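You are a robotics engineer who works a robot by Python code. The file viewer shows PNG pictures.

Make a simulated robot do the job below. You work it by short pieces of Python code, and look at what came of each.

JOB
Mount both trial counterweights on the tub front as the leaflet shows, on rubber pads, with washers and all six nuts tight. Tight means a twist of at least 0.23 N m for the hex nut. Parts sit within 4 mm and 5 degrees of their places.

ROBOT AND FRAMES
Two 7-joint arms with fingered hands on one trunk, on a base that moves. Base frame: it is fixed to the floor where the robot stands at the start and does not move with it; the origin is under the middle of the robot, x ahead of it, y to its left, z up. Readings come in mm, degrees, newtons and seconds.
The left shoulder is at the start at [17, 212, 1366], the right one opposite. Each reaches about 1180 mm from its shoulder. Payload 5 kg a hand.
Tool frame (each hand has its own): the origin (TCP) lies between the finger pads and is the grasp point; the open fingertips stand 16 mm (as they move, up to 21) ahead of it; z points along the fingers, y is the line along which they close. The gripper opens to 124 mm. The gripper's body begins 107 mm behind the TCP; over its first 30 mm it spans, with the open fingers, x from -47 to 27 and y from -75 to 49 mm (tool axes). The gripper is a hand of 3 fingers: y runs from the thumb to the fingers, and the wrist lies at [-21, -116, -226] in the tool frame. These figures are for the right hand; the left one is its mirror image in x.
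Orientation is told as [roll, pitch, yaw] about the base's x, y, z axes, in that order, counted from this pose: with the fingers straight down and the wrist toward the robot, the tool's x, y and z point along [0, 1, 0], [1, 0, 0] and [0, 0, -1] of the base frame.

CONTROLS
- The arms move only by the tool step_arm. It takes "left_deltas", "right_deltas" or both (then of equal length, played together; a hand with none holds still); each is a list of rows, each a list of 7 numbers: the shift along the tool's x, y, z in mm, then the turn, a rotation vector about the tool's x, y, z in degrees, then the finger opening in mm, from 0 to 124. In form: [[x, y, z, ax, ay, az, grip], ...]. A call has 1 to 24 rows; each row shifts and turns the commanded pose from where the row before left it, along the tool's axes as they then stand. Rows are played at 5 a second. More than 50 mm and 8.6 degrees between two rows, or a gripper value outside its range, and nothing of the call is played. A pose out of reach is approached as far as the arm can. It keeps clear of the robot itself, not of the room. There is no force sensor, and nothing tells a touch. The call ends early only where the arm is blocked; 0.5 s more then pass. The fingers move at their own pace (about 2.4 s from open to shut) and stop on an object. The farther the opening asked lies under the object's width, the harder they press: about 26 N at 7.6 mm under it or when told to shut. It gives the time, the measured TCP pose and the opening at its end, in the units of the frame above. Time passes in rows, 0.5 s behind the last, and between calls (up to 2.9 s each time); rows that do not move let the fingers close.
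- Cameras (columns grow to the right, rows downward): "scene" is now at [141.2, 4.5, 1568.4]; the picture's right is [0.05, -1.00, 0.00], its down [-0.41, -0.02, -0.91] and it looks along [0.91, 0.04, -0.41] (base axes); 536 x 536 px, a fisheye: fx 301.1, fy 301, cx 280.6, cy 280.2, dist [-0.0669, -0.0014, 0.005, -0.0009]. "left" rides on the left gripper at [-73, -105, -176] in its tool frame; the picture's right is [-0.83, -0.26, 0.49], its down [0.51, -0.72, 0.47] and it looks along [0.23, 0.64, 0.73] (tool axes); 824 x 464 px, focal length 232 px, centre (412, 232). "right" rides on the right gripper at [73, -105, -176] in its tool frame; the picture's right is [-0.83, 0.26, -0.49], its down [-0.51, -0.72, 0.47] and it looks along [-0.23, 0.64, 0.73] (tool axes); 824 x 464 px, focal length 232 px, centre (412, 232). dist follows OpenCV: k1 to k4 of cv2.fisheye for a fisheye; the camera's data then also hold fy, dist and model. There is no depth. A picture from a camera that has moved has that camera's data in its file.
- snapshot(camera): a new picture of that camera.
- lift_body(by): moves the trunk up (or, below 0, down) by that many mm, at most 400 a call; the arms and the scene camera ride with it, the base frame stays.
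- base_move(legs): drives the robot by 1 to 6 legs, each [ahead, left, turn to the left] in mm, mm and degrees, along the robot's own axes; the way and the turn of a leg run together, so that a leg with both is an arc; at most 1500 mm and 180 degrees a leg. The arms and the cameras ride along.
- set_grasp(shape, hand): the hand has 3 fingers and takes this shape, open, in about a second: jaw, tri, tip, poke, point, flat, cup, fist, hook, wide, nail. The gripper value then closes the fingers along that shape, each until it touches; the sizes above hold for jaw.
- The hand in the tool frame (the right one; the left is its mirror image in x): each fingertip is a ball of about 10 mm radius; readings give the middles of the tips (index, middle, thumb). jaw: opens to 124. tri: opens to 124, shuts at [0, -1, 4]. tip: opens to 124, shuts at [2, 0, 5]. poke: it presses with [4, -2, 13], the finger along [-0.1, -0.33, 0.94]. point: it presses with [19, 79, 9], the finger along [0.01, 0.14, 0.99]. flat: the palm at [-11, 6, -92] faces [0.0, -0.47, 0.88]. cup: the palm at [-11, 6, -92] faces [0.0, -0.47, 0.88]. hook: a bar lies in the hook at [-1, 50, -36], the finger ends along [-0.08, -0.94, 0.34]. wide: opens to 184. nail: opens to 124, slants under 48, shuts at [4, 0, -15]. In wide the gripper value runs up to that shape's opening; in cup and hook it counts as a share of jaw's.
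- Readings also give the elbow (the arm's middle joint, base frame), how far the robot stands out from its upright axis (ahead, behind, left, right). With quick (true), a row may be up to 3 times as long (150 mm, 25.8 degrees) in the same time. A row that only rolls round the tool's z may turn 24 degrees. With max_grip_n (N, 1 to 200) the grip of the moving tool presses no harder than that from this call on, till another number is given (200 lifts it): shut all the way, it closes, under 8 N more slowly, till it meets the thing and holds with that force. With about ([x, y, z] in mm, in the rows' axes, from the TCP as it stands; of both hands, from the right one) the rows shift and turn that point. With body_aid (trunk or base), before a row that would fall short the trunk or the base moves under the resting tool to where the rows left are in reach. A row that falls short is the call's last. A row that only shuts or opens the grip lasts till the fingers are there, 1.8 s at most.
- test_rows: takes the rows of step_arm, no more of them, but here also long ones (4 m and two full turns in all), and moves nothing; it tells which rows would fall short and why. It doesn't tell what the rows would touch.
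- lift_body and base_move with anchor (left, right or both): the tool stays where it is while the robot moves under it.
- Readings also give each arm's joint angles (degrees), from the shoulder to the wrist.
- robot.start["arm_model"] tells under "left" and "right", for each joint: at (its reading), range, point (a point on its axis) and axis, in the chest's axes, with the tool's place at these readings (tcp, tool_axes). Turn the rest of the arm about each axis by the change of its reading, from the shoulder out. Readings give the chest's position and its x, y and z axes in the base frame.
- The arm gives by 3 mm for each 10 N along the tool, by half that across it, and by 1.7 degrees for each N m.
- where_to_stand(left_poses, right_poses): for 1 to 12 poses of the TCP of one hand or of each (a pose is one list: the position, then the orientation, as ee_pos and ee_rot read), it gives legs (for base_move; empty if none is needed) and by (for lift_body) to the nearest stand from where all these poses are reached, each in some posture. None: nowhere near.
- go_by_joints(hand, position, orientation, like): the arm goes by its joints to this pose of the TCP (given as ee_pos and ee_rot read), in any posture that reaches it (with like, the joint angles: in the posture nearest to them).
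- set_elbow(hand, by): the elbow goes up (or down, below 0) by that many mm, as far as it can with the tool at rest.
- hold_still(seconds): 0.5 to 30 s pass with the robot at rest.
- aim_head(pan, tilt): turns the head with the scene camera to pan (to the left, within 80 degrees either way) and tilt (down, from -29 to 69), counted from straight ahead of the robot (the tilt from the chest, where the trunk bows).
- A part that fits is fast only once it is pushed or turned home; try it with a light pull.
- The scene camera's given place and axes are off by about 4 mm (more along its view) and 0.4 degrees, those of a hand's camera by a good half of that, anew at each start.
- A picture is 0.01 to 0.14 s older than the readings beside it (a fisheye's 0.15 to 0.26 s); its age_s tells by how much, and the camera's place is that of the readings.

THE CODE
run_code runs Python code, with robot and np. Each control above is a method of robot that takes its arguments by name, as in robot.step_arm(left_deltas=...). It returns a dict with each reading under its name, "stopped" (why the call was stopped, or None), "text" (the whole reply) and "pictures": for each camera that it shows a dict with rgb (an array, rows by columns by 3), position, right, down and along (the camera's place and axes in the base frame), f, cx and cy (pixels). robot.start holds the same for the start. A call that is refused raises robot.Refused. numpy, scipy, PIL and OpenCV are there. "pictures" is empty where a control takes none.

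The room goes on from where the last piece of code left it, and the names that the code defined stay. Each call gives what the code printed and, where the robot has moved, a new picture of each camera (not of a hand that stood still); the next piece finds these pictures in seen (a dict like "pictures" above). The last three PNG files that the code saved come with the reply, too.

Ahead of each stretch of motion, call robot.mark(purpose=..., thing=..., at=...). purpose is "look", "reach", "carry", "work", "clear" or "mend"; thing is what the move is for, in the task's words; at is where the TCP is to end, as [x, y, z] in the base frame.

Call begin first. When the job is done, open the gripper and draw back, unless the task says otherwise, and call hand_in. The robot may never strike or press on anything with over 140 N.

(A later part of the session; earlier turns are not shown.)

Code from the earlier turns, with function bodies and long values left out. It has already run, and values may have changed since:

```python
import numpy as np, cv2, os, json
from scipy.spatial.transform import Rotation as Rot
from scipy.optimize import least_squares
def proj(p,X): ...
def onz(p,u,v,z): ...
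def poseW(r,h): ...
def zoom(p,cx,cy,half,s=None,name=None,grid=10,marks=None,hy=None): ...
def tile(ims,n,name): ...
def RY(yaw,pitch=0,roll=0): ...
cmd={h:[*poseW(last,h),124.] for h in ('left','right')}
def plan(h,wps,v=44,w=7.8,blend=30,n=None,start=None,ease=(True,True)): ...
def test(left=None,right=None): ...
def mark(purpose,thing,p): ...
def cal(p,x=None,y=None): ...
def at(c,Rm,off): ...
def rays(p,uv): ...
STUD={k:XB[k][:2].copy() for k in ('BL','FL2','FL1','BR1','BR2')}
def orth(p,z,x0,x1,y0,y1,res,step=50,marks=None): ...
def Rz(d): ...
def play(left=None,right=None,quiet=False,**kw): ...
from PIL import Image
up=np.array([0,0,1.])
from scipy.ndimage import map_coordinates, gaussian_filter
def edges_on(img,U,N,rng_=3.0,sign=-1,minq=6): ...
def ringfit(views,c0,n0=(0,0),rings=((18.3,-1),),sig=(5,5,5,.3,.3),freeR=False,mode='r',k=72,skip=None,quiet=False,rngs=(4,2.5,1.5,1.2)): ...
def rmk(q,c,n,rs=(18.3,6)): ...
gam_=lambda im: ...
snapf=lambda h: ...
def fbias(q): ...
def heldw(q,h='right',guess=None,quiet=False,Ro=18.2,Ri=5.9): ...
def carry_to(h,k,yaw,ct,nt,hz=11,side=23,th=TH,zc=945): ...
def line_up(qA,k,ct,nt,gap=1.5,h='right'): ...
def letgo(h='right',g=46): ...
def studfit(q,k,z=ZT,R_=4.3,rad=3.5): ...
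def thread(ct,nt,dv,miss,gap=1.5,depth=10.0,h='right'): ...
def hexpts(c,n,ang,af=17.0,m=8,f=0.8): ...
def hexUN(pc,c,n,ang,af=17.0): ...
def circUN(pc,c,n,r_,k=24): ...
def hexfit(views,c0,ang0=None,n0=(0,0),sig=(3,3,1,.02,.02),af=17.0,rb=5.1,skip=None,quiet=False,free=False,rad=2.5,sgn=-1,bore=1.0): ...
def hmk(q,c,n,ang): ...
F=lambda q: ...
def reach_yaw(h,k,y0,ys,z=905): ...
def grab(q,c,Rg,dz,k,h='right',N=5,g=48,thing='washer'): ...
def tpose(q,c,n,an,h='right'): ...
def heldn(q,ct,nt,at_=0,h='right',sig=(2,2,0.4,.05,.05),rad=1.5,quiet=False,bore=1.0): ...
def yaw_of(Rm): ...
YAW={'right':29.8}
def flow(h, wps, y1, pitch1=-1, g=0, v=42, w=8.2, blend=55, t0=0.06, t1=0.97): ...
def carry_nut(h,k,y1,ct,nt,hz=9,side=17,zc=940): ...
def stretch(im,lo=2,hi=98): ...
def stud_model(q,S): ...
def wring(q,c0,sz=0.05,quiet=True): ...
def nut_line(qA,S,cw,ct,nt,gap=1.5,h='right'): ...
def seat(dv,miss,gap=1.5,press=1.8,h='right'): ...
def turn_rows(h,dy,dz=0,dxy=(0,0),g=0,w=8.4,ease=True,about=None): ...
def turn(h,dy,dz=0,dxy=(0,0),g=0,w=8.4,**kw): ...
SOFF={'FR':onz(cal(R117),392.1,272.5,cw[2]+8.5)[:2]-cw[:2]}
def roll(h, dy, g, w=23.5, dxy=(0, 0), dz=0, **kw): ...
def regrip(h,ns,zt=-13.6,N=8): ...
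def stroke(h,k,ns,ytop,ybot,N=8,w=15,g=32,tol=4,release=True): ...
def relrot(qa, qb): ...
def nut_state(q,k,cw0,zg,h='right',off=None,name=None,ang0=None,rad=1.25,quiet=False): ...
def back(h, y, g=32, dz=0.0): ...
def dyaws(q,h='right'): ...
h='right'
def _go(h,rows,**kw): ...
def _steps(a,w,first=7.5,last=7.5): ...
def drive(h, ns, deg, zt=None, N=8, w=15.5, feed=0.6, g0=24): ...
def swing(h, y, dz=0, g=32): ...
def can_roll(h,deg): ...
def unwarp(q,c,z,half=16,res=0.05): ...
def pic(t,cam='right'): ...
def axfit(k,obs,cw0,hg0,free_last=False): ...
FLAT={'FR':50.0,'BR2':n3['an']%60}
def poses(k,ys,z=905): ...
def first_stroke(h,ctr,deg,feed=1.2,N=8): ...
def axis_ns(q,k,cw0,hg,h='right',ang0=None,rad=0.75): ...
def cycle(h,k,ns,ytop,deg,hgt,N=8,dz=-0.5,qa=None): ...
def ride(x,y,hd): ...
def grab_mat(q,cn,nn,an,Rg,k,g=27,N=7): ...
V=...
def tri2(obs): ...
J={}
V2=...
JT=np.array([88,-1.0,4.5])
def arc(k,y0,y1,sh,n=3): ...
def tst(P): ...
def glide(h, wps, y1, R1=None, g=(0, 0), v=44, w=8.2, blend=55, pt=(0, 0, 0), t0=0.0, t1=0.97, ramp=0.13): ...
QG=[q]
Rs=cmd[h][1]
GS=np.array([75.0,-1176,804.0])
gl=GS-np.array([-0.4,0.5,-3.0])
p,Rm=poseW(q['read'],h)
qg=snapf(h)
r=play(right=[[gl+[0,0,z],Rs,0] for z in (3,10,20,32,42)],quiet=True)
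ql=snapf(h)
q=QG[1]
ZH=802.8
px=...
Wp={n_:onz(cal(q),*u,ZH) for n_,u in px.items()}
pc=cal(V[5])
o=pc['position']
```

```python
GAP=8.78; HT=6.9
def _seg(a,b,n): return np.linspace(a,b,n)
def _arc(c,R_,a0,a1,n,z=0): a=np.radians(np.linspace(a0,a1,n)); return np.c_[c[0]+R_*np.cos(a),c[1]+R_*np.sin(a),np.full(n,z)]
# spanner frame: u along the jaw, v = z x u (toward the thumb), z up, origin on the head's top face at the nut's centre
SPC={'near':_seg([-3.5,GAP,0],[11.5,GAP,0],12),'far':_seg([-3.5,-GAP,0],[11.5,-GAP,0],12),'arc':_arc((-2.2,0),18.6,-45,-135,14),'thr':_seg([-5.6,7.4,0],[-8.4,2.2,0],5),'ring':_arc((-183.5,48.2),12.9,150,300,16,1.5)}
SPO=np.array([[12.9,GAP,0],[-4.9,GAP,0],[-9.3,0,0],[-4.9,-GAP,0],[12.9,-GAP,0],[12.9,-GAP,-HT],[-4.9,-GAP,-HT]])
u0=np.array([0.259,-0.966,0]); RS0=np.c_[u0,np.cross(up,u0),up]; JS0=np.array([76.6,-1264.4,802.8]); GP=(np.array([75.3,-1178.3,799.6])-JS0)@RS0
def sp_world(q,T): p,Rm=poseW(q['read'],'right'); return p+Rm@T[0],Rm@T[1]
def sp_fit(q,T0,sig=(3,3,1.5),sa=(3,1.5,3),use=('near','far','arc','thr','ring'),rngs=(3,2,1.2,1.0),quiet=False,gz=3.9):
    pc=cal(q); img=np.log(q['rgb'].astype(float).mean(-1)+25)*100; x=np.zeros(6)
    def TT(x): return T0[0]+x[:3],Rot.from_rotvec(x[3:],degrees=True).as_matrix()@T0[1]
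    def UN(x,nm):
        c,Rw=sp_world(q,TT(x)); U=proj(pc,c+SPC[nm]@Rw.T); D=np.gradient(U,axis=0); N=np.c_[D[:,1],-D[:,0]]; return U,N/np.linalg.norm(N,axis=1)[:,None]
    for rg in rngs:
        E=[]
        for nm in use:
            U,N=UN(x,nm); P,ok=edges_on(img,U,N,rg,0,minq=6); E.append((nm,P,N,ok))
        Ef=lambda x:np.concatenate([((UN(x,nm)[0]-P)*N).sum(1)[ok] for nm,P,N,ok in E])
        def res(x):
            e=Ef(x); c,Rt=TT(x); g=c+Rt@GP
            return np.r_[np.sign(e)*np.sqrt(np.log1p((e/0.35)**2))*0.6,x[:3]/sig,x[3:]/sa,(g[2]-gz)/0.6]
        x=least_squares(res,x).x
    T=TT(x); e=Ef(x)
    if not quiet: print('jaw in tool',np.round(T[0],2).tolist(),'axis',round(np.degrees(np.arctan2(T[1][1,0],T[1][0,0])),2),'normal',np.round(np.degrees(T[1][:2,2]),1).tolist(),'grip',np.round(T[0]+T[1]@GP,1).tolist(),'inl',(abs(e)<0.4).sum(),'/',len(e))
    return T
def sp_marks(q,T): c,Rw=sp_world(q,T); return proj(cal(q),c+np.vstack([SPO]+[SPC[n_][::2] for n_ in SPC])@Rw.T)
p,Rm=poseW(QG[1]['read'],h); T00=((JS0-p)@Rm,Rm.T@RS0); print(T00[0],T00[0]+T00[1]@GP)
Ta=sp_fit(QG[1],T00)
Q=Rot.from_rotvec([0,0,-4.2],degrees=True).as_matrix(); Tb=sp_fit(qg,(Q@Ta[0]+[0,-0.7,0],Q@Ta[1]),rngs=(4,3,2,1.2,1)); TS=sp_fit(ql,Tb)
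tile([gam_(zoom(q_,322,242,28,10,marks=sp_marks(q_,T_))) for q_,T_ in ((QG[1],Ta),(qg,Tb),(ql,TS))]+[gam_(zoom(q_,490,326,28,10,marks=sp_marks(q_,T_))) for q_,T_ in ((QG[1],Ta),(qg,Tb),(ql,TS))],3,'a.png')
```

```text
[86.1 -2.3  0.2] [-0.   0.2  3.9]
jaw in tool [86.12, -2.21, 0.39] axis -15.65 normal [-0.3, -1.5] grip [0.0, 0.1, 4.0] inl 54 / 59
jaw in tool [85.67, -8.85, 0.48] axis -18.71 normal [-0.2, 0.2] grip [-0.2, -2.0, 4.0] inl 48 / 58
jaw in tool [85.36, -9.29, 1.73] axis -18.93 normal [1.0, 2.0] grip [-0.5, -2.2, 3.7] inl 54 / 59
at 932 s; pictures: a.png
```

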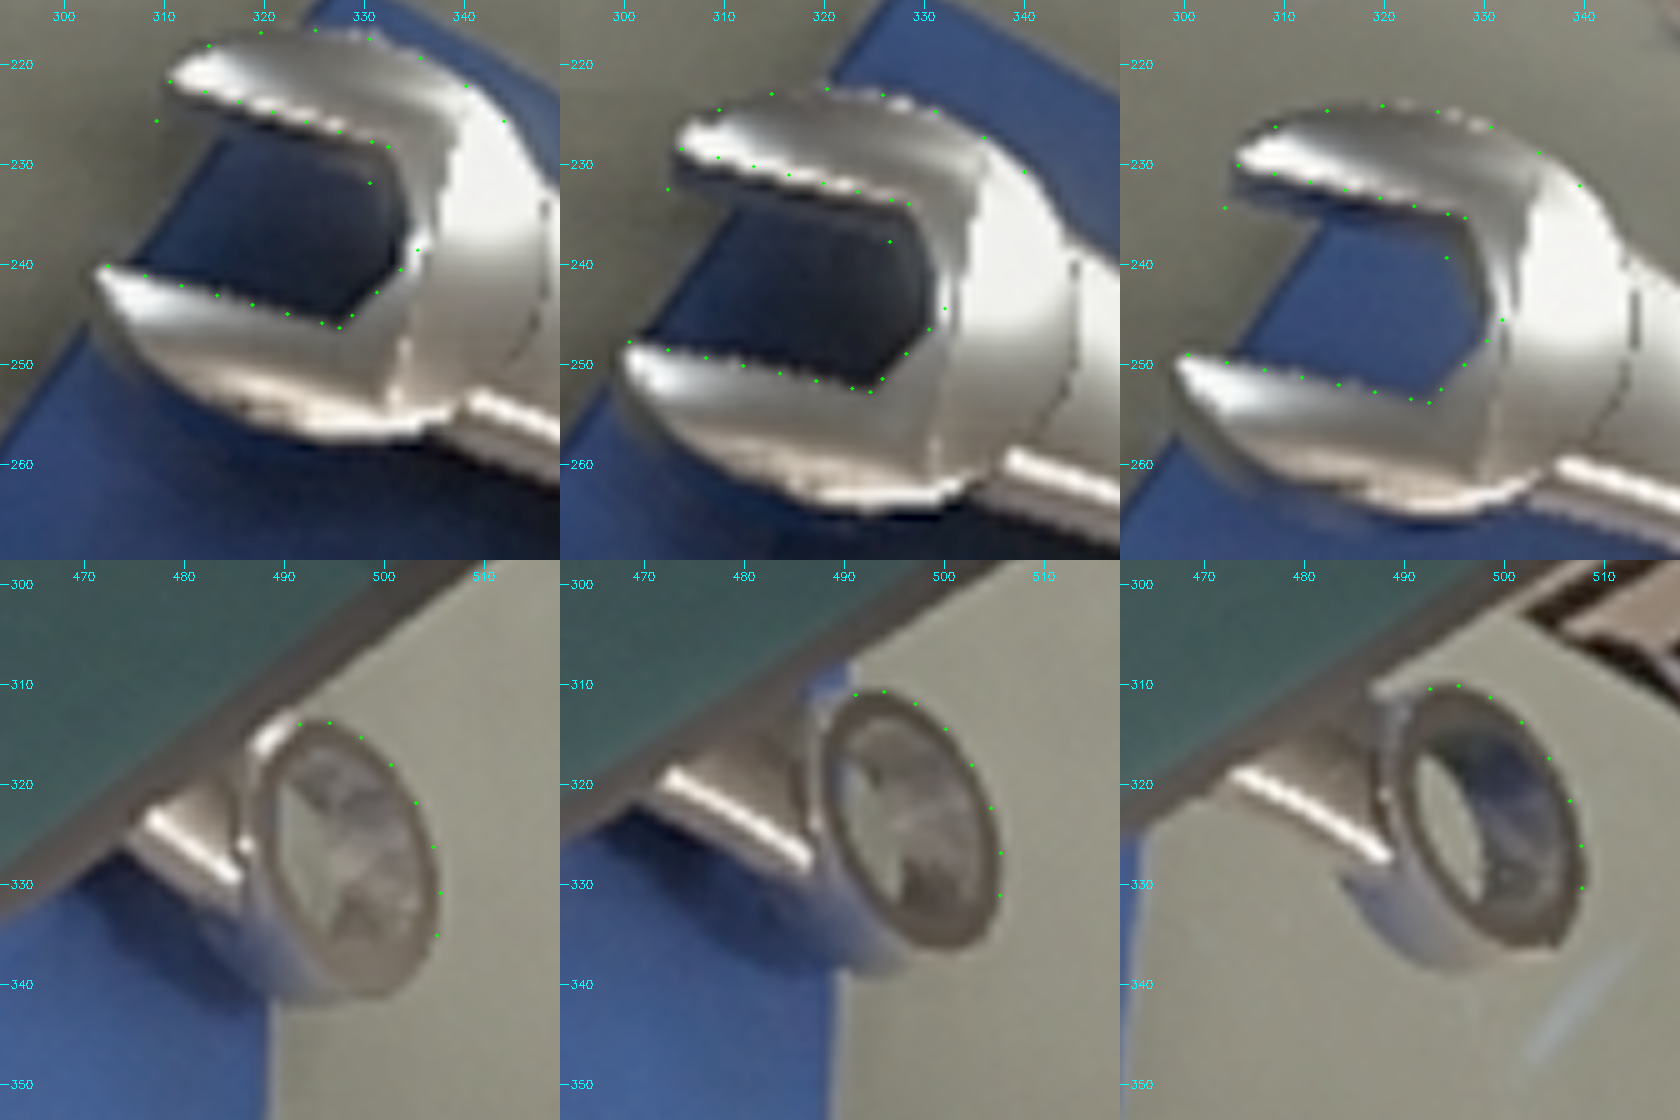

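```python
PIT=4.0
def sp_R(phi,pit=PIT): return Rz(phi)@Rot.from_rotvec([0,pit,0],degrees=True).as_matrix()
def sp_pose(c,phi,s,dz,T,lat=0):
    Rw=sp_R(phi); Rh=Rw@T[1].T; u=Rz(phi)[:,0]; v=Rz(phi)[:,1]
    return np.array(c)-s*u+lat*v+[0,0,dz]-Rh@T[0],Rh
def unw(y,ref): return ref+(y-ref+180)%360-180
def sp_go(k,phi,T,yref,s=24,dz=11,via=(),zc=928,b=None):
    c=np.r_[STUD[k]+SOFF[k]*0.5,891.9]; p1,R1=sp_pose(c,phi,s,dz,T); p1=p1-(0 if b is None else b); y1=unw(yaw_of(R1),yref)
    p0=cmd[h][0]; d=p1-p0; d[2]=0; L=np.linalg.norm(d); d/=L
    wps=[np.r_[(p0+d*min(15,L*.1))[:2],zc]]+[np.array(x,float) for x in via]+[np.r_[(p1-d*min(15,L*.1))[:2],zc+2],p1]
    path=glide(h,wps,y1,R1,v=40,blend=28,t0=0.08,t1=0.88); t=test(right=path); assert 'every row' in t['text']
    mark('carry','spanner',p1); r=play(right=path,quiet=True); YAW[h]=y1; q=snapf(h); print('t',r['t'],'yaw',round(y1,1),'g',r['right_grip_width'],'bias',fbias(q)); return q
def sp_mask(T):
    def sk(q_,U):
        c,Rw=sp_world(q_,T); pc=cal(q_); m=np.zeros(q_['rgb'].shape[:2],np.uint8)
        a=np.radians(np.linspace(32,328,40)); P=np.vstack([[[-4.9,GAP],[13.4,GAP]],np.c_[-2.2+19.2*np.cos(a),19.2*np.sin(a)],[[13.4,-GAP],[-4.9,-GAP],[-9,0]]])
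        for z in (0,-2,-4,-HT): cv2.fillPoly(m,[np.round(proj(pc,c+np.c_[P,np.full(len(P),z)]@Rw.T)*8).astype(np.int32)],1,cv2.LINE_8,3)
        cv2.fillPoly(m,[np.round(proj(pc,c+np.array([[-20,16,0],[-14,-9,0],[-90,12,0],[-85,36,-6]])@Rw.T)*8).astype(np.int32)],1,cv2.LINE_8,3)
        m=cv2.dilate(m,np.ones((3,3),np.uint8)); return m[np.clip(np.round(U[:,1]).astype(int),0,463),np.clip(np.round(U[:,0]).astype(int),0,823)]>0
    return sk
k='FR'; phi=260.0
q=sp_go(k,phi,TS,151,via=[[120,-1030,935]],zc=930)
T1=sp_fit(q,TS)
cw=ringfit([q],[*STUD[k],891.9],rings=((18.2,-1),),sig=(4,4,0.3,.001,.001),skip=sp_mask(T1),rngs=(6,4,2.5,1.5,1.2))[0]
ctop=np.r_[cw[:2]+SOFF[k],cw[2]+7.3]
tile([gam_(zoom(q,305,238,36,12,marks=np.vstack([sp_marks(q,T1),rmk(q,cw,up,(18.2,)),hmk(q,ctop,up,FLAT[k])]))),gam_(zoom(q,305,238,36,12))],2,'a.png')
```

```text
13 rows: every row is in reach
right fingertips at the last pose, as now bent (base frame): [[1225.0, -618.0, 903.0], [1218.0, -593.0, 905.0], [1254.0, -601.0, 904.0]]
t 935.4 yaw 151.2 g 11.6 bias [-0.  -0.9 -2. ]
jaw in tool [85.9, -7.14, 2.37] axis -17.4 normal [1.4, -0.4] grip [-0.1, -2.2, 3.4] inl 47 / 59
c [153.29, -929.68, 891.87] tilt 0.0 toward 76 R [18.2] inl 58 / 58 med 0.06
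at 935 s; pictures: scene, right, a.png
```

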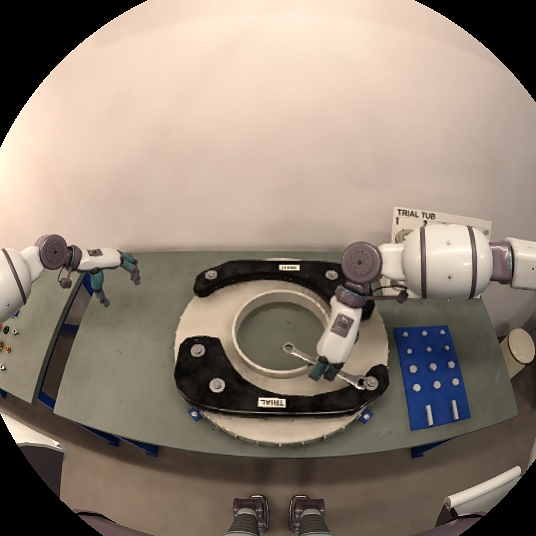

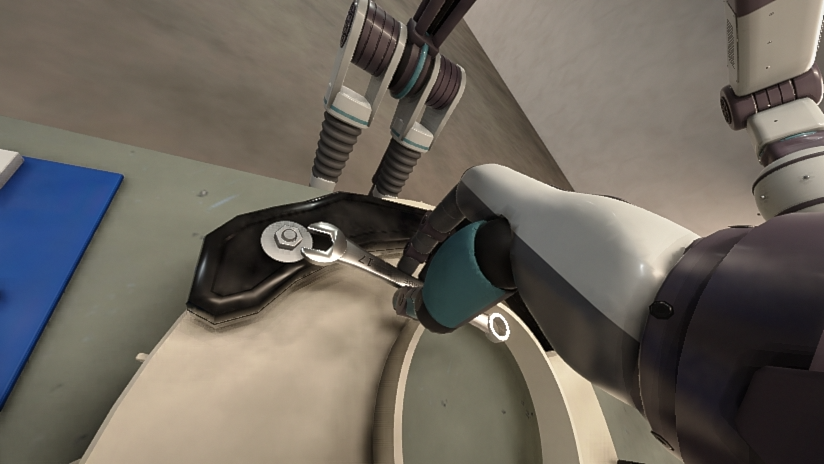

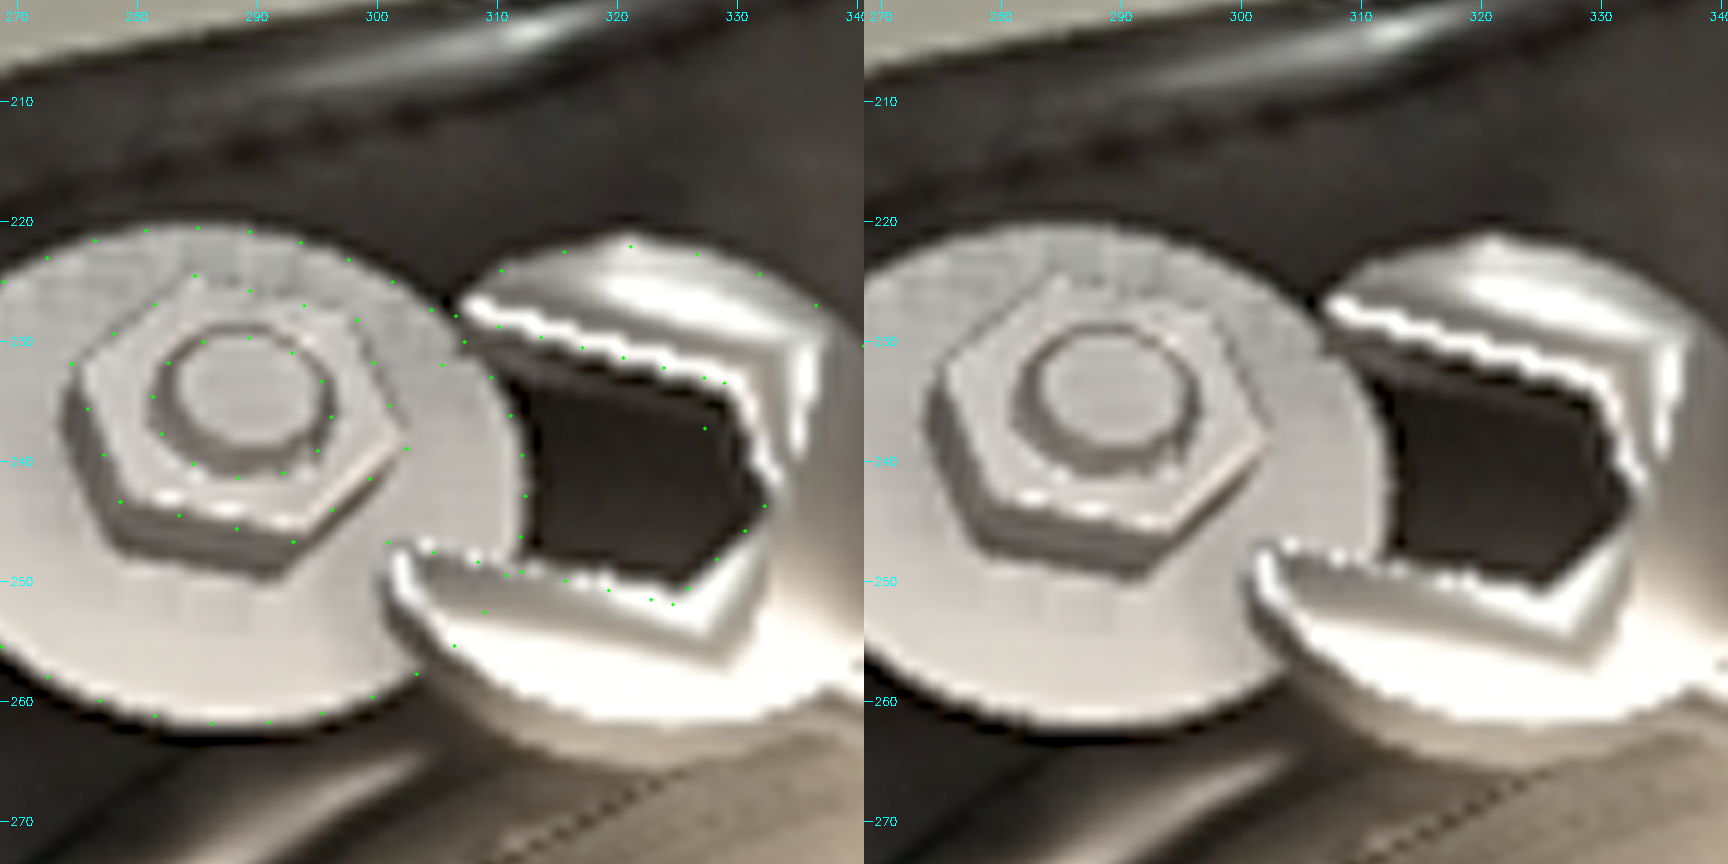

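```python
def nut_fit(q,cw,k,an0,T=None,hn=7.8,srch=8,quiet=False):
    pc=cal(q); img=np.log(q['rgb'].astype(float).mean(-1)+25)*100; sk=sp_mask(T) if T is not None else (lambda q_,U:np.zeros(len(U),bool)); smp=lambda P:map_coordinates(img,P.T[::-1],order=1)
    def UN(x):
        c=np.r_[x[:2],cw[2]+x[3]]; U,N=hexUN(pc,c,up,x[2],17.1); U3,N3=hexUN(pc,np.r_[x[:2],cw[2]],up,x[2],17.1); return np.vstack([U,U3]),np.vstack([N,N3])
    ax=cw[:2]+SOFF[k]; best=None
    def use_(x):
        U,N=UN(x); m=len(U)//2; dn=U[m:].mean(0)-U[:m].mean(0); return np.r_[np.ones(m,bool),N[m:]@dn>0.35*np.linalg.norm(dn)]&~sk(q,U)
    for a in an0+np.arange(-srch,srch+.1,2):
        x=np.r_[ax,a,hn]; us=use_(x)
        for dx in np.arange(-1,1.1,.5):
            for dy in np.arange(-1,1.1,.5):
                x=np.r_[ax+[dx,dy],a,hn]; U,N=UN(x); s=np.sqrt(np.abs(smp(U-N*.6)-smp(U+N*.6)).clip(0,50))[us].mean()
                if best is None or s>best[0]: best=(s,x)
    x=best[1]; x0=np.r_[ax,x[2],hn]; us=use_(x)
    for rg in (1.2,1.0,0.8):
        U,N=UN(x); P,ok=edges_on(img,U,N,rg,0,minq=3); ok&=us
        Ef=lambda x:((UN(x)[0]-P)*N).sum(1)[ok]
        def res(x): e=Ef(x); return np.r_[np.sign(e)*np.sqrt(np.log1p((e/0.35)**2))*0.6,(x-x0)/[1,1,10,0.5]]
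        x=least_squares(res,x).x
    if not quiet: print('nut off washer',np.round(x[:2]-cw[:2],2).tolist(),'flats',round(x[2]%60,1),'high',round(x[3],2),'inl',(abs(Ef(x))<0.4).sum(),'/',ok.sum(),'of',us.sum())
    return np.r_[x[:2],cw[2]],x[2],x[3]
def nmk(q,c,an,hn): return proj(cal(q),np.vstack([hexpts(c+[0,0,hn],up,an,17.1,m=3,f=1)[0],hexpts(c,up,an,17.1,m=1,f=1)[0]]))
def rel(q,T,c,an,quiet=False):
    o,Rw=sp_world(q,T); phi=np.degrees(np.arctan2(Rw[1,0],Rw[0,0])); da=(phi-an-30+30)%60-30; pn=phi-da; u,v=Rz(pn)[:,0],Rz(pn)[:,1]; tip=o+Rw@[12.9,0,0]
    out=dict(phi=phi,pn=pn,da=da,s=-(o-c)@u,lat=(o-c)@v,tlat=(tip-c)@v,dz=(o-c)[2],tipb=(o+Rw@[12.9,0,-6.3])[2]-c[2],pit=-np.degrees(np.arcsin(Rw[2,0])),roll=np.degrees(np.arcsin(Rw[2,1])))
    if not quiet: print({a:round(float(b),2) for a,b in out.items()})
    return out
def look(q,T0,k,an0,cw0,name='a.png',srch=8,use=('near','far','arc','thr','ring')):
    T=sp_fit(q,T0,use=use); cw=ringfit([q],cw0,rings=((18.2,-1),),sig=(3,3,0.05,.001,.001),skip=sp_mask(T),rngs=(4,2.5,1.5,1.2))[0]
    c,an,hn=nut_fit(q,cw,k,an0,T,srch=srch); R_=rel(q,T,c,an); u=(proj(cal(q),c)+proj(cal(q),sp_world(q,T)[0]))/2
    tile([gam_(zoom(q,u[0],u[1],36,12,hy=28,marks=np.vstack([sp_marks(q,T),rmk(q,cw,up,(18.2,)),nmk(q,c,an,hn)]))),gam_(zoom(q,u[0],u[1],36,12,hy=28))],2,name)
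    return dict(q=q,T=T,cw=cw,c=c,an=an,hn=hn,**R_)
L1=look(q,T1,k,50,cw)
```

```text
jaw in tool [85.99, -6.92, 2.84] axis -17.29 normal [1.6, -1.0] grip [-0.1, -2.1, 3.6] inl 45 / 59
c [153.29, -929.68, 891.87] tilt 0.0 toward 75 R [18.2] inl 58 / 58 med 0.06
nut off washer [-0.8, -0.54] flats 52.2 high 7.17 inl 53 / 72 of 72
{'phi': -101.63, 'pn': -97.84, 'da': -3.79, 's': 23.39, 'lat': -0.89, 'tlat': -1.74, 'dz': 7.47, 'tipb': -0.09, 'pit': 5.77, 'roll': -2.63}
at 935 s; pictures: a.png
```

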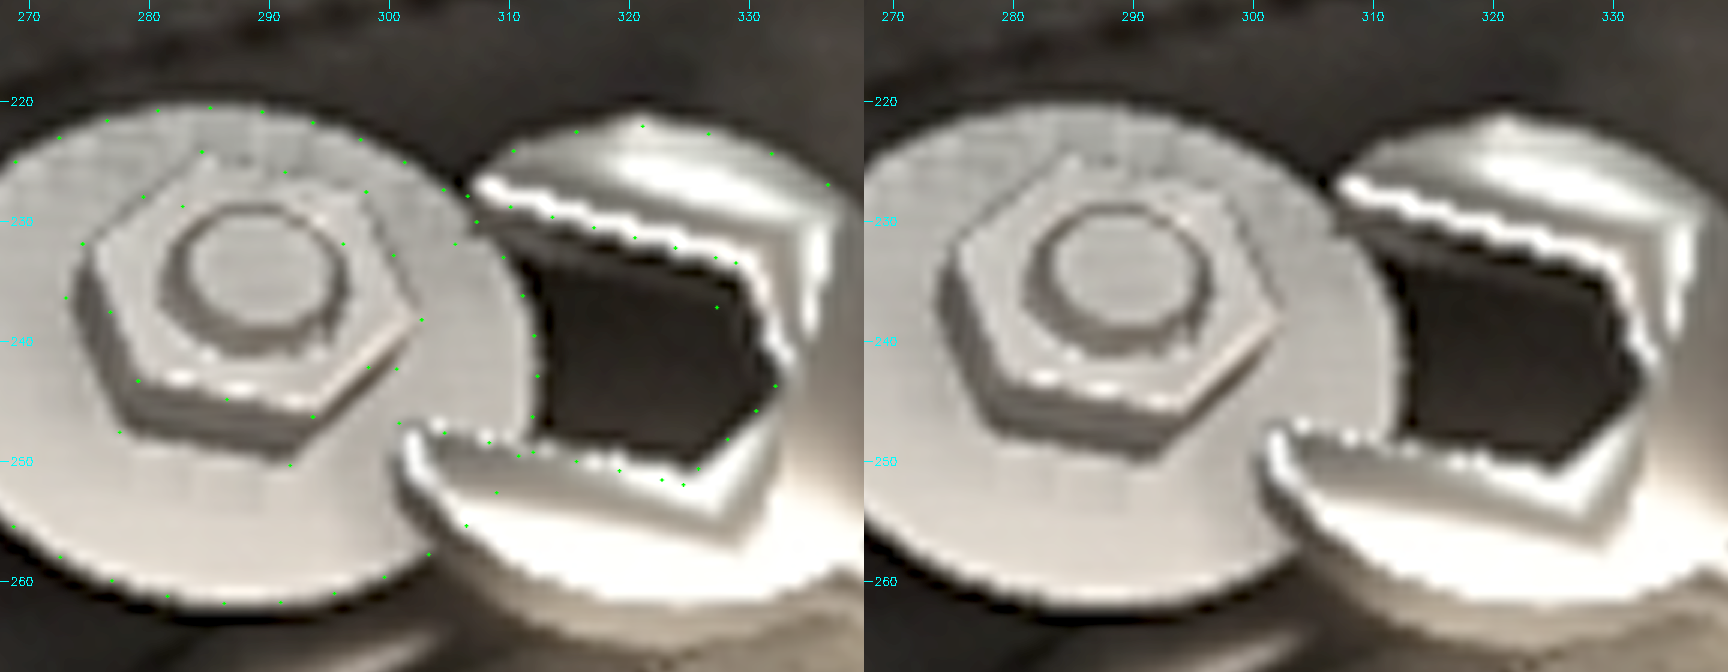

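```python
def sp_target(L,s,tipb=0.5,lat=0,pit=PIT,dphi=0,rollf=0.5):
    p,Rm=poseW(L['q']['read'],h); T=L['T']; Rw=sp_R(L['pn']+dphi,pit)@Rot.from_rotvec([L['roll']*(1-rollf),0,0],degrees=True).as_matrix(); Rh=Rw@T[1].T
    u,v=Rz(L['pn'])[:,0],Rz(L['pn'])[:,1]; o=L['c']-s*u+lat*v; o[2]=L['c'][2]+tipb-(Rw@[12.9,0,-6.3])[2]; p1=o-Rh@T[0]
    c0,R_0=L['q']['cmd'][0],L['q']['cmd'][1]; return [c0+p1-p,Rh@Rm.T@R_0,0]
def go(path):
    r=play(right=path,quiet=True); YAW[h]=unw(yaw_of(cmd[h][1]),YAW[h]); q=snapf(h); print('t',r['t'],'yaw',round(YAW[h],1),'g',r['right_grip_width'],r['right_fingertips'],'bias',fbias(q),'dyaw',dyaws(q)[0]); return q
mark('work','hex nut',sp_target(L1,1)[0])
P=sp_target(L1,20.5,tipb=0.6); q=go(plan(h,[tuple(P)],n=3))
L2=look(q,L1['T'],k,L1['an'],L1['cw']+fbias(q)-fbias(L1['q']))
```

```text
t 936.3 yaw 154.9 g 11.6 [[7.3, 13.8, 5.9], [-15.5, 14.4, 4.4], [-0.1, -16.7, 3.1]] bias [ 0.9 -0.6 -2.8] dyaw -0.27
jaw in tool [85.94, -6.63, 2.98] axis -17.17 normal [1.6, -1.4] grip [-0.1, -2.0, 3.7] inl 50 / 59
c [153.38, -929.37, 891.11] tilt 0.0 toward 11 R [18.2] inl 53 / 53 med 0.07
nut off washer [-0.73, -0.48] flats 52.2 high 7.22 inl 52 / 66 of 66
{'phi': -98.31, 'pn': -97.76, 'da': -0.55, 's': 20.85, 'lat': 0.08, 'tlat': -0.05, 'dz': 7.34, 'tipb': 0.09, 'pit': 4.31, 'roll': -1.64}
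at 936 s; pictures: scene, right, a.png
```

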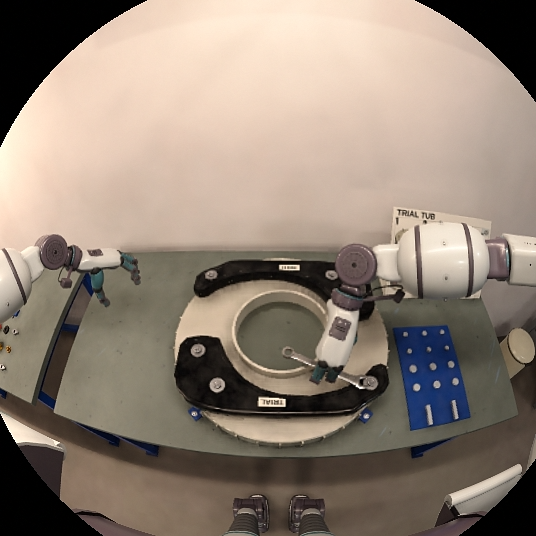

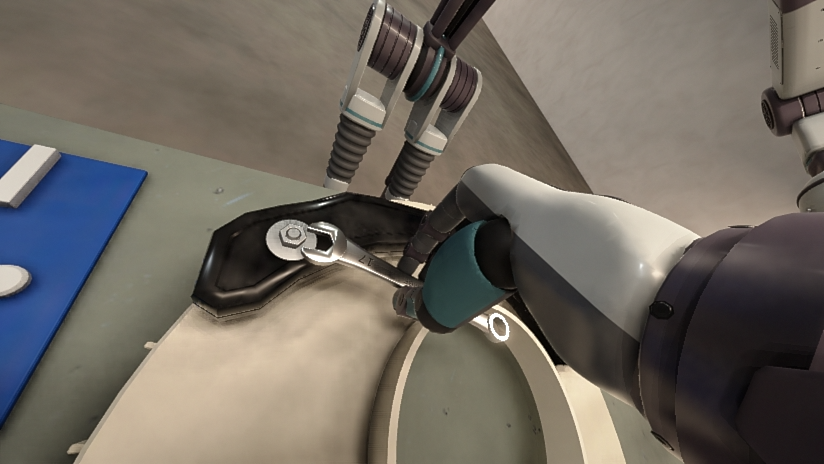

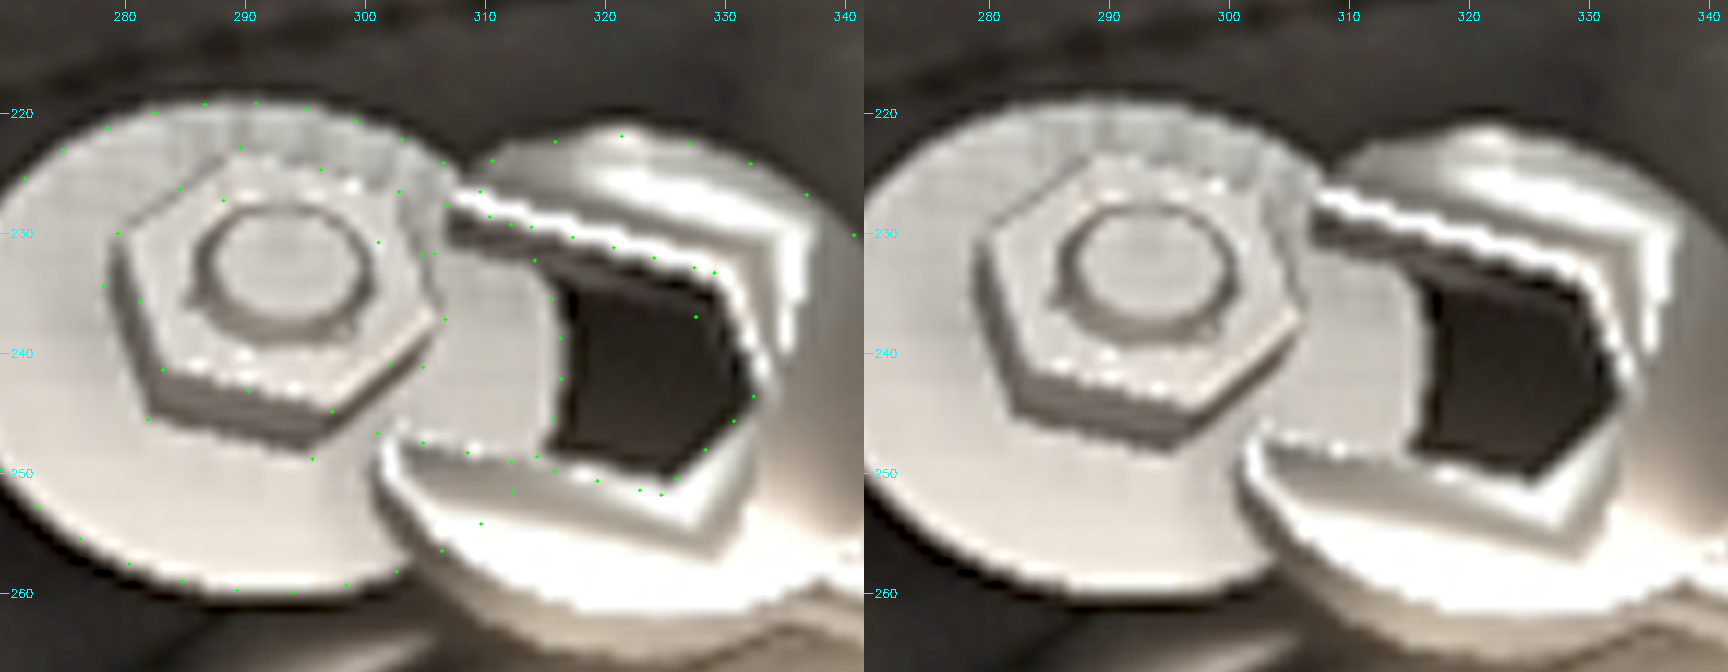

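```python
q=go([sp_target(L2,s,tipb=0.4) for s in (18.5,16.5,14.5,12.5)])
L3=look(q,L2['T'],k,L2['an'],L2['cw']+fbias(q)-fbias(L2['q']),srch=2)
```

```text
t 937.6 yaw 155.3 g 11.6 [[7.3, 13.8, 5.9], [-15.5, 14.4, 4.4], [-0.1, -16.7, 3.1]] bias [ 1.1 -1.3 -2.3] dyaw -0.2
jaw in tool [85.75, -7.17, 3.32] axis -17.34 normal [1.8, -2.6] grip [-0.3, -2.2, 3.6] inl 46 / 56
c [153.6, -929.67, 891.59] tilt 0.0 toward -3 R [18.2] inl 42 / 42 med 0.06
nut off washer [-0.78, -0.45] flats 51.9 high 7.56 inl 35 / 49 of 49
{'phi': -97.54, 'pn': -98.08, 'da': 0.54, 's': 12.04, 'lat': 0.65, 'tlat': 0.77, 'dz': 7.58, 'tipb': 0.31, 'pit': 4.41, 'roll': -2.09}
at 938 s; pictures: scene, right, a.png
```

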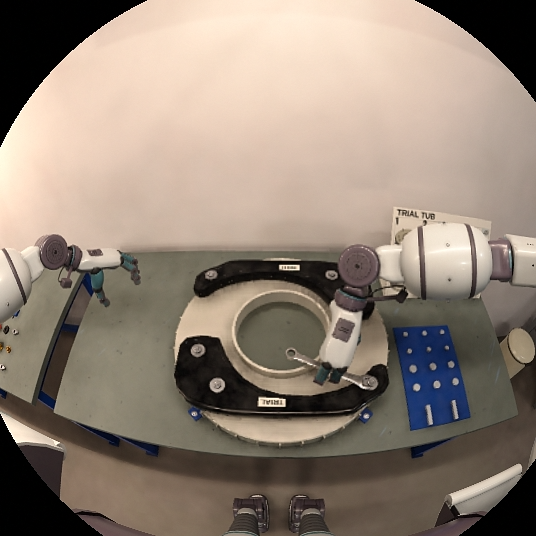

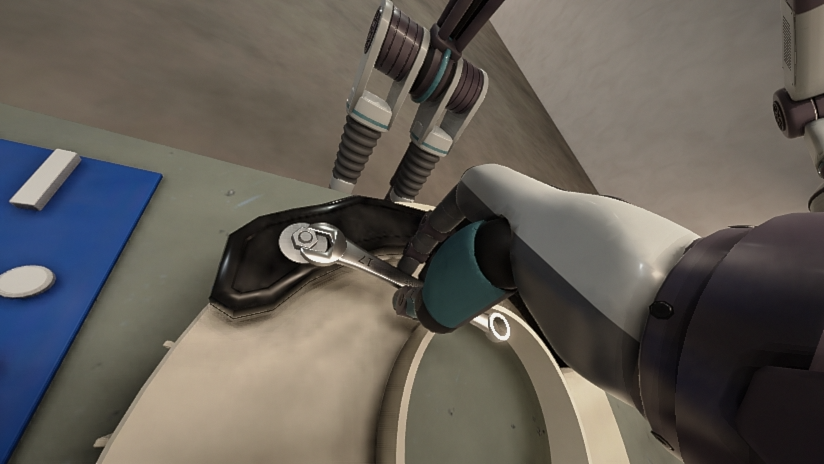

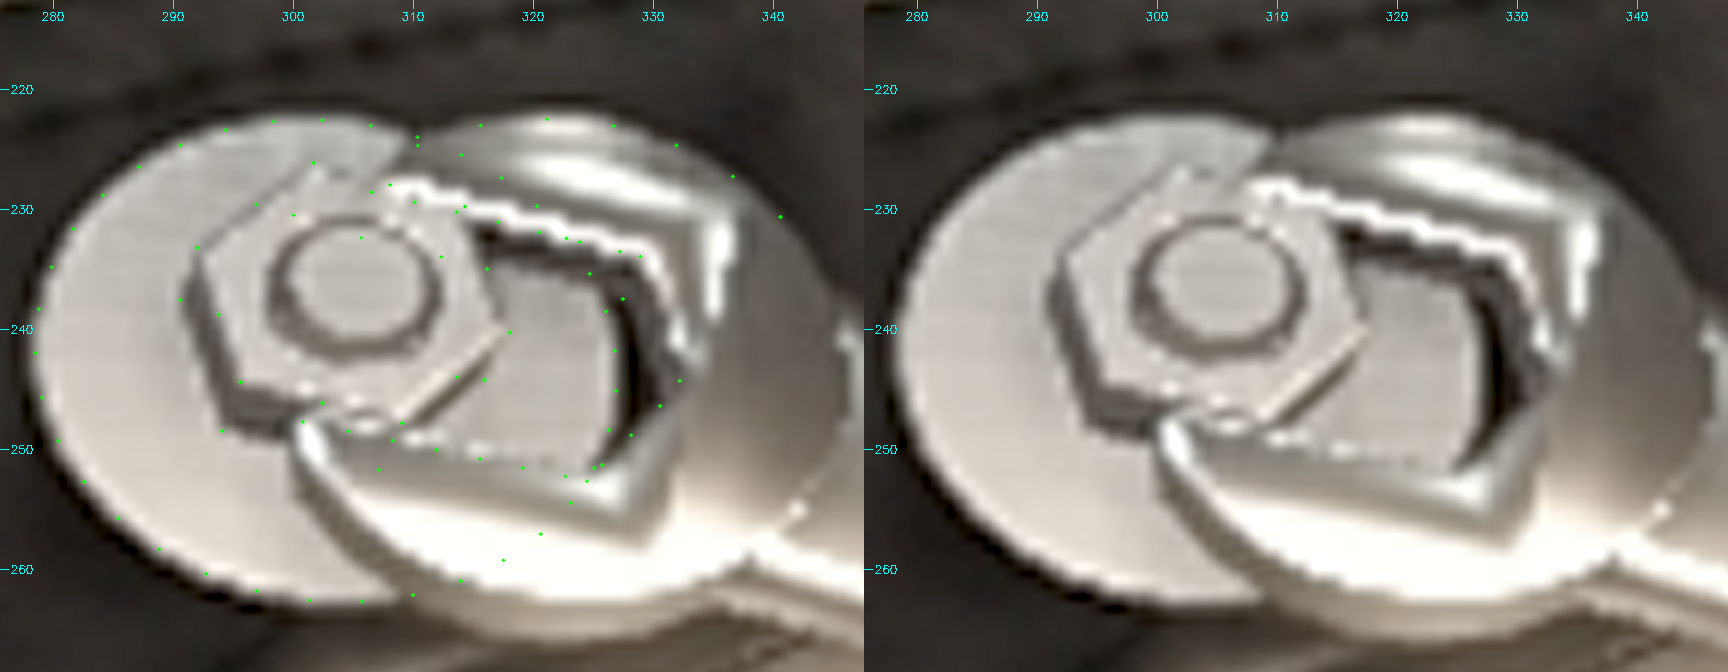

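```python
q=go([sp_target(L3,s,tipb=0.5,lat=0.6,dphi=0.3) for s in (9,5,2.5,1.5)])
L4=look(q,L3['T'],k,L3['an'],L3['cw']+fbias(q)-fbias(L3['q']),srch=2,name='b.png',use=('near','far','arc','ring'))
def sp_turn(L0,deg,w=3.5):
    # clockwise about the nut's axis as the engaged picture L0 shows it, from the present commanded pose
    ax=L0['c']-fbias(L0['q']); p0,R_0=cmd[h][0],cmd[h][1]; n=max(2,int(np.ceil(abs(deg)/w)))
    return [[ax+Rz(-deg*f)@(p0-ax),Rz(-deg*f)@R_0,0] for f in np.linspace(0,1,n+1)[1:]]
def load(L0,L):
    # give of the hand against the engaged, unloaded picture, from the nut's place in the tool frame and the readings
    f=lambda L_:(L_['cw']-poseW(L_['q']['read'],h)[0])@poseW(L_['q']['read'],h)[1]
    db=(fbias(L['q'])-fbias(L0['q']))@cmd[h][1]; turned=(L0['phi']-L['phi']+180)%360-180; ct_=(yaw_of(L0['q']['cmd'][1])-yaw_of(L['q']['cmd'][1])+180)%360-180
    print('commanded',round(ct_,1),'spanner turned',round(turned,1),'| hand give (tool)',np.round(db,1),'yaw give',round(dyaws(L['q'])[0]-dyaws(L0['q'])[0],2),'| washer moved in tool',np.round(f(L)-f(L0),1),'| jaw moved in tool',np.round(L['T'][0]-L0['T'][0],1))
q=go(sp_turn(L4,10))
L5=look(q,L4['T'],k,L4['an']-8,L4['cw']+(fbias(q)-fbias(L4['q']))*[0,0,1],srch=4,use=('near','far','arc','ring')); load(L4,L5)
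```

```text
t 938.7 yaw 155.0 g 11.6 [[7.3, 13.8, 5.9], [-15.5, 14.4, 4.4], [-0.3, -18.0, 2.6]] bias [-0.6 -1.6 -3.1] dyaw 0.11
jaw in tool [86.34, -7.46, 3.31] axis -17.49 normal [1.6, -3.9] grip [0.3, -2.2, 3.8] inl 40 / 54
c [152.4, -930.15, 890.72] tilt 0.0 toward -2 R [18.2] inl 17 / 17 med 0.07
nut off washer [0.03, -0.23] flats 53.3 high 7.69 inl 15 / 17 of 17
{'phi': -97.33, 'pn': -96.71, 'da': -0.61, 's': 0.6, 'lat': -0.1, 'tlat': -0.23, 'dz': 7.58, 'tipb': 0.34, 'pit': 4.28, 'roll': -2.46}
t 939.7 yaw 145.0 g 11.5 [[7.3, 13.8, 5.9], [-15.5, 14.4, 4.4], [-0.3, -18.0, 2.6]] bias [-0.3 -1.2 -0.7] dyaw -0.23
jaw in tool [85.99, -8.07, 4.36] axis -18.16 normal [2.5, -1.9] grip [0.0, -2.0, 3.6] inl 41 / 54
c [153.58, -930.24, 893.19] tilt 0.0 toward -31 R [18.2] inl 19 / 19 med 0.06
nut off washer [0.03, -0.42] flats 43.8 high 7.67 inl 14 / 14 of 14
{'phi': -106.96, 'pn': -106.21, 'da': -0.75, 's': 1.19, 'lat': -0.92, 'tlat': -1.08, 'dz': 6.67, 'tipb': -0.61, 'pit': 4.44, 'roll': 0.03}
commanded 10.0 spanner turned 9.6 | hand give (tool) [-0.5 -0.  -2.5] yaw give -0.34 | washer moved in tool [-0.2 -1.4  0.1] | jaw moved in tool [-0.3 -0.6  1.1]
at 940 s; pictures: scene, right, b.png, a.png
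```

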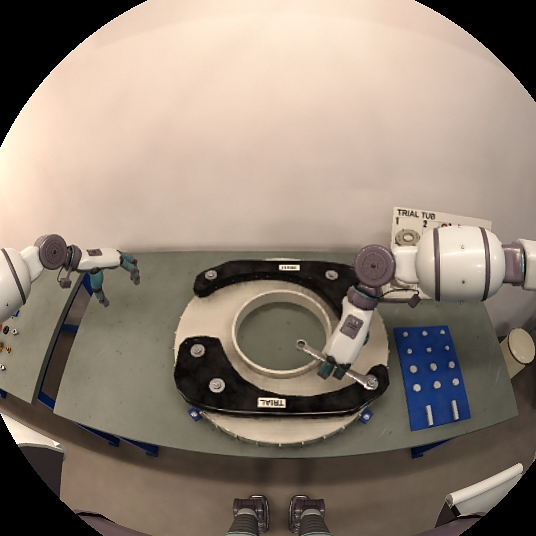

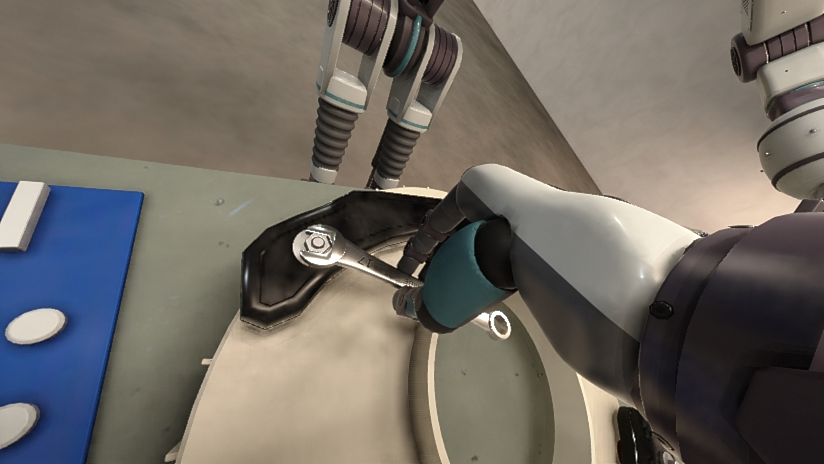

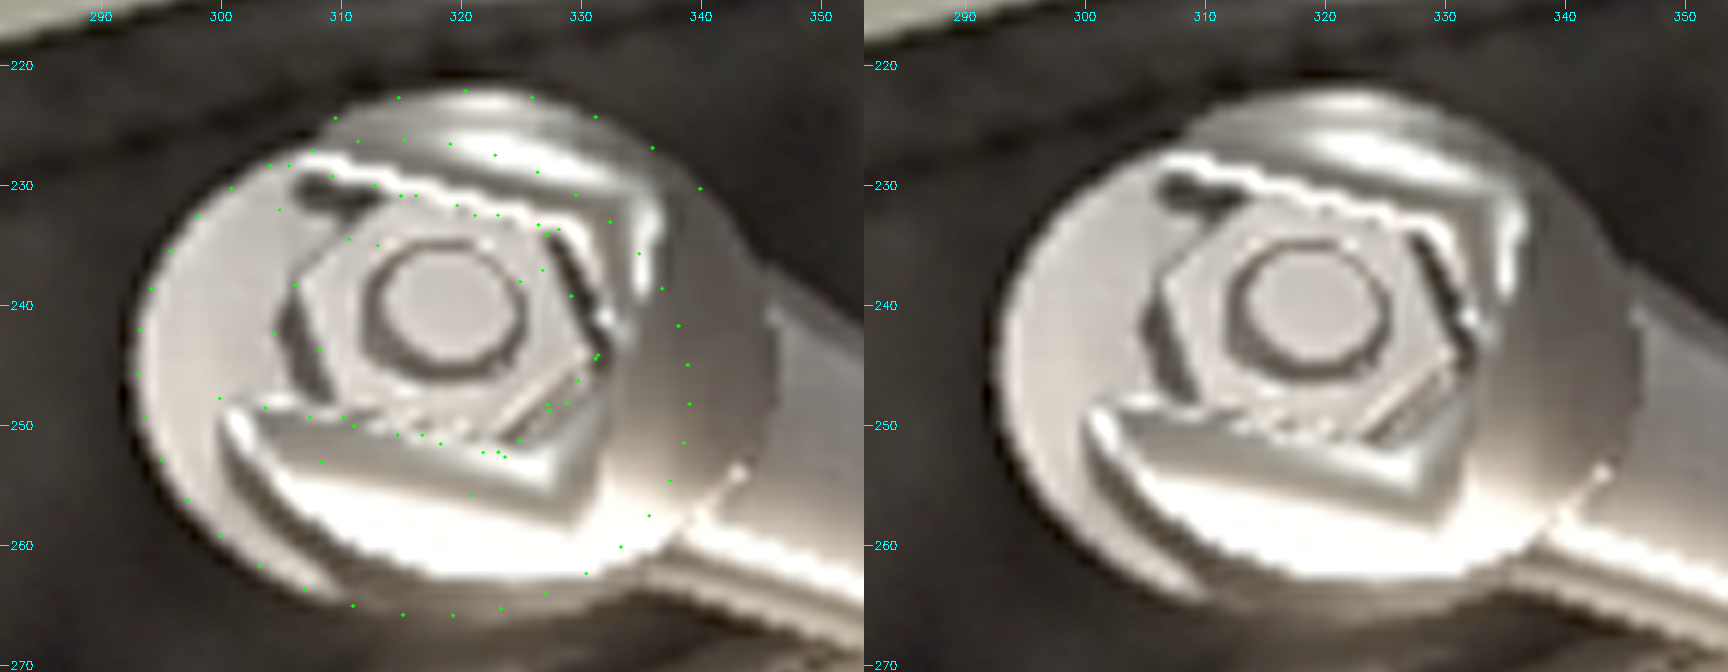

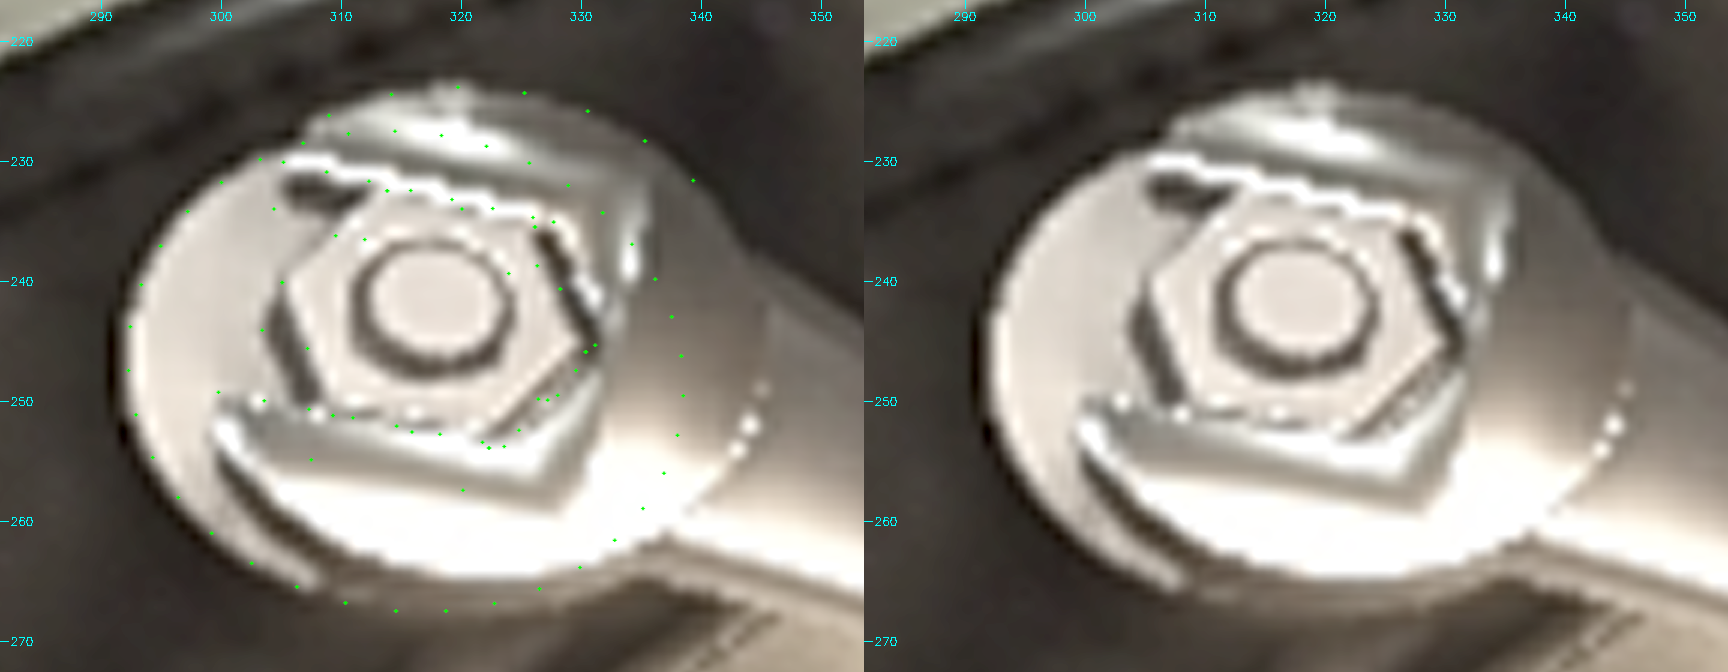

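```python
UE=('near','far','arc','ring')
q=go(sp_turn(L4,20))
L6=look(q,L5['T'],k,L5['an']-20,np.r_[L5['cw'][:2],L4['cw'][2]+(fbias(q)-fbias(L4['q']))[2]],srch=4,use=UE); load(L4,L6)
```

```text
t 941.3 yaw 125.0 g 11.6 [[7.3, 13.8, 5.9], [-15.5, 14.4, 4.4], [-0.3, -18.0, 2.6]] bias [ 0.5 -1.6 -2.5] dyaw 0.08
jaw in tool [86.02, -5.96, 4.31] axis -16.95 normal [2.4, 0.5] grip [-0.1, -1.8, 4.0] inl 39 / 54
c [153.16, -930.0, 891.36] tilt 0.0 toward -15 R [18.2] inl 22 / 22 med 0.06
nut off washer [0.06, -0.6] flats 20.3 high 7.7 inl 11 / 11 of 11
{'phi': -127.91, 'pn': -129.7, 'da': 1.79, 's': 1.63, 'lat': -1.49, 'tlat': -1.09, 'dz': 7.0, 'tipb': -0.06, 'pit': 3.44, 'roll': 1.86}
commanded 30.0 spanner turned 30.6 | hand give (tool) [-0.9 -0.6 -0.6] yaw give -0.03 | washer moved in tool [0.2 0.3 0.4] | jaw moved in tool [-0.3  1.5  1. ]
at 941 s; pictures: scene, right, a.png
```

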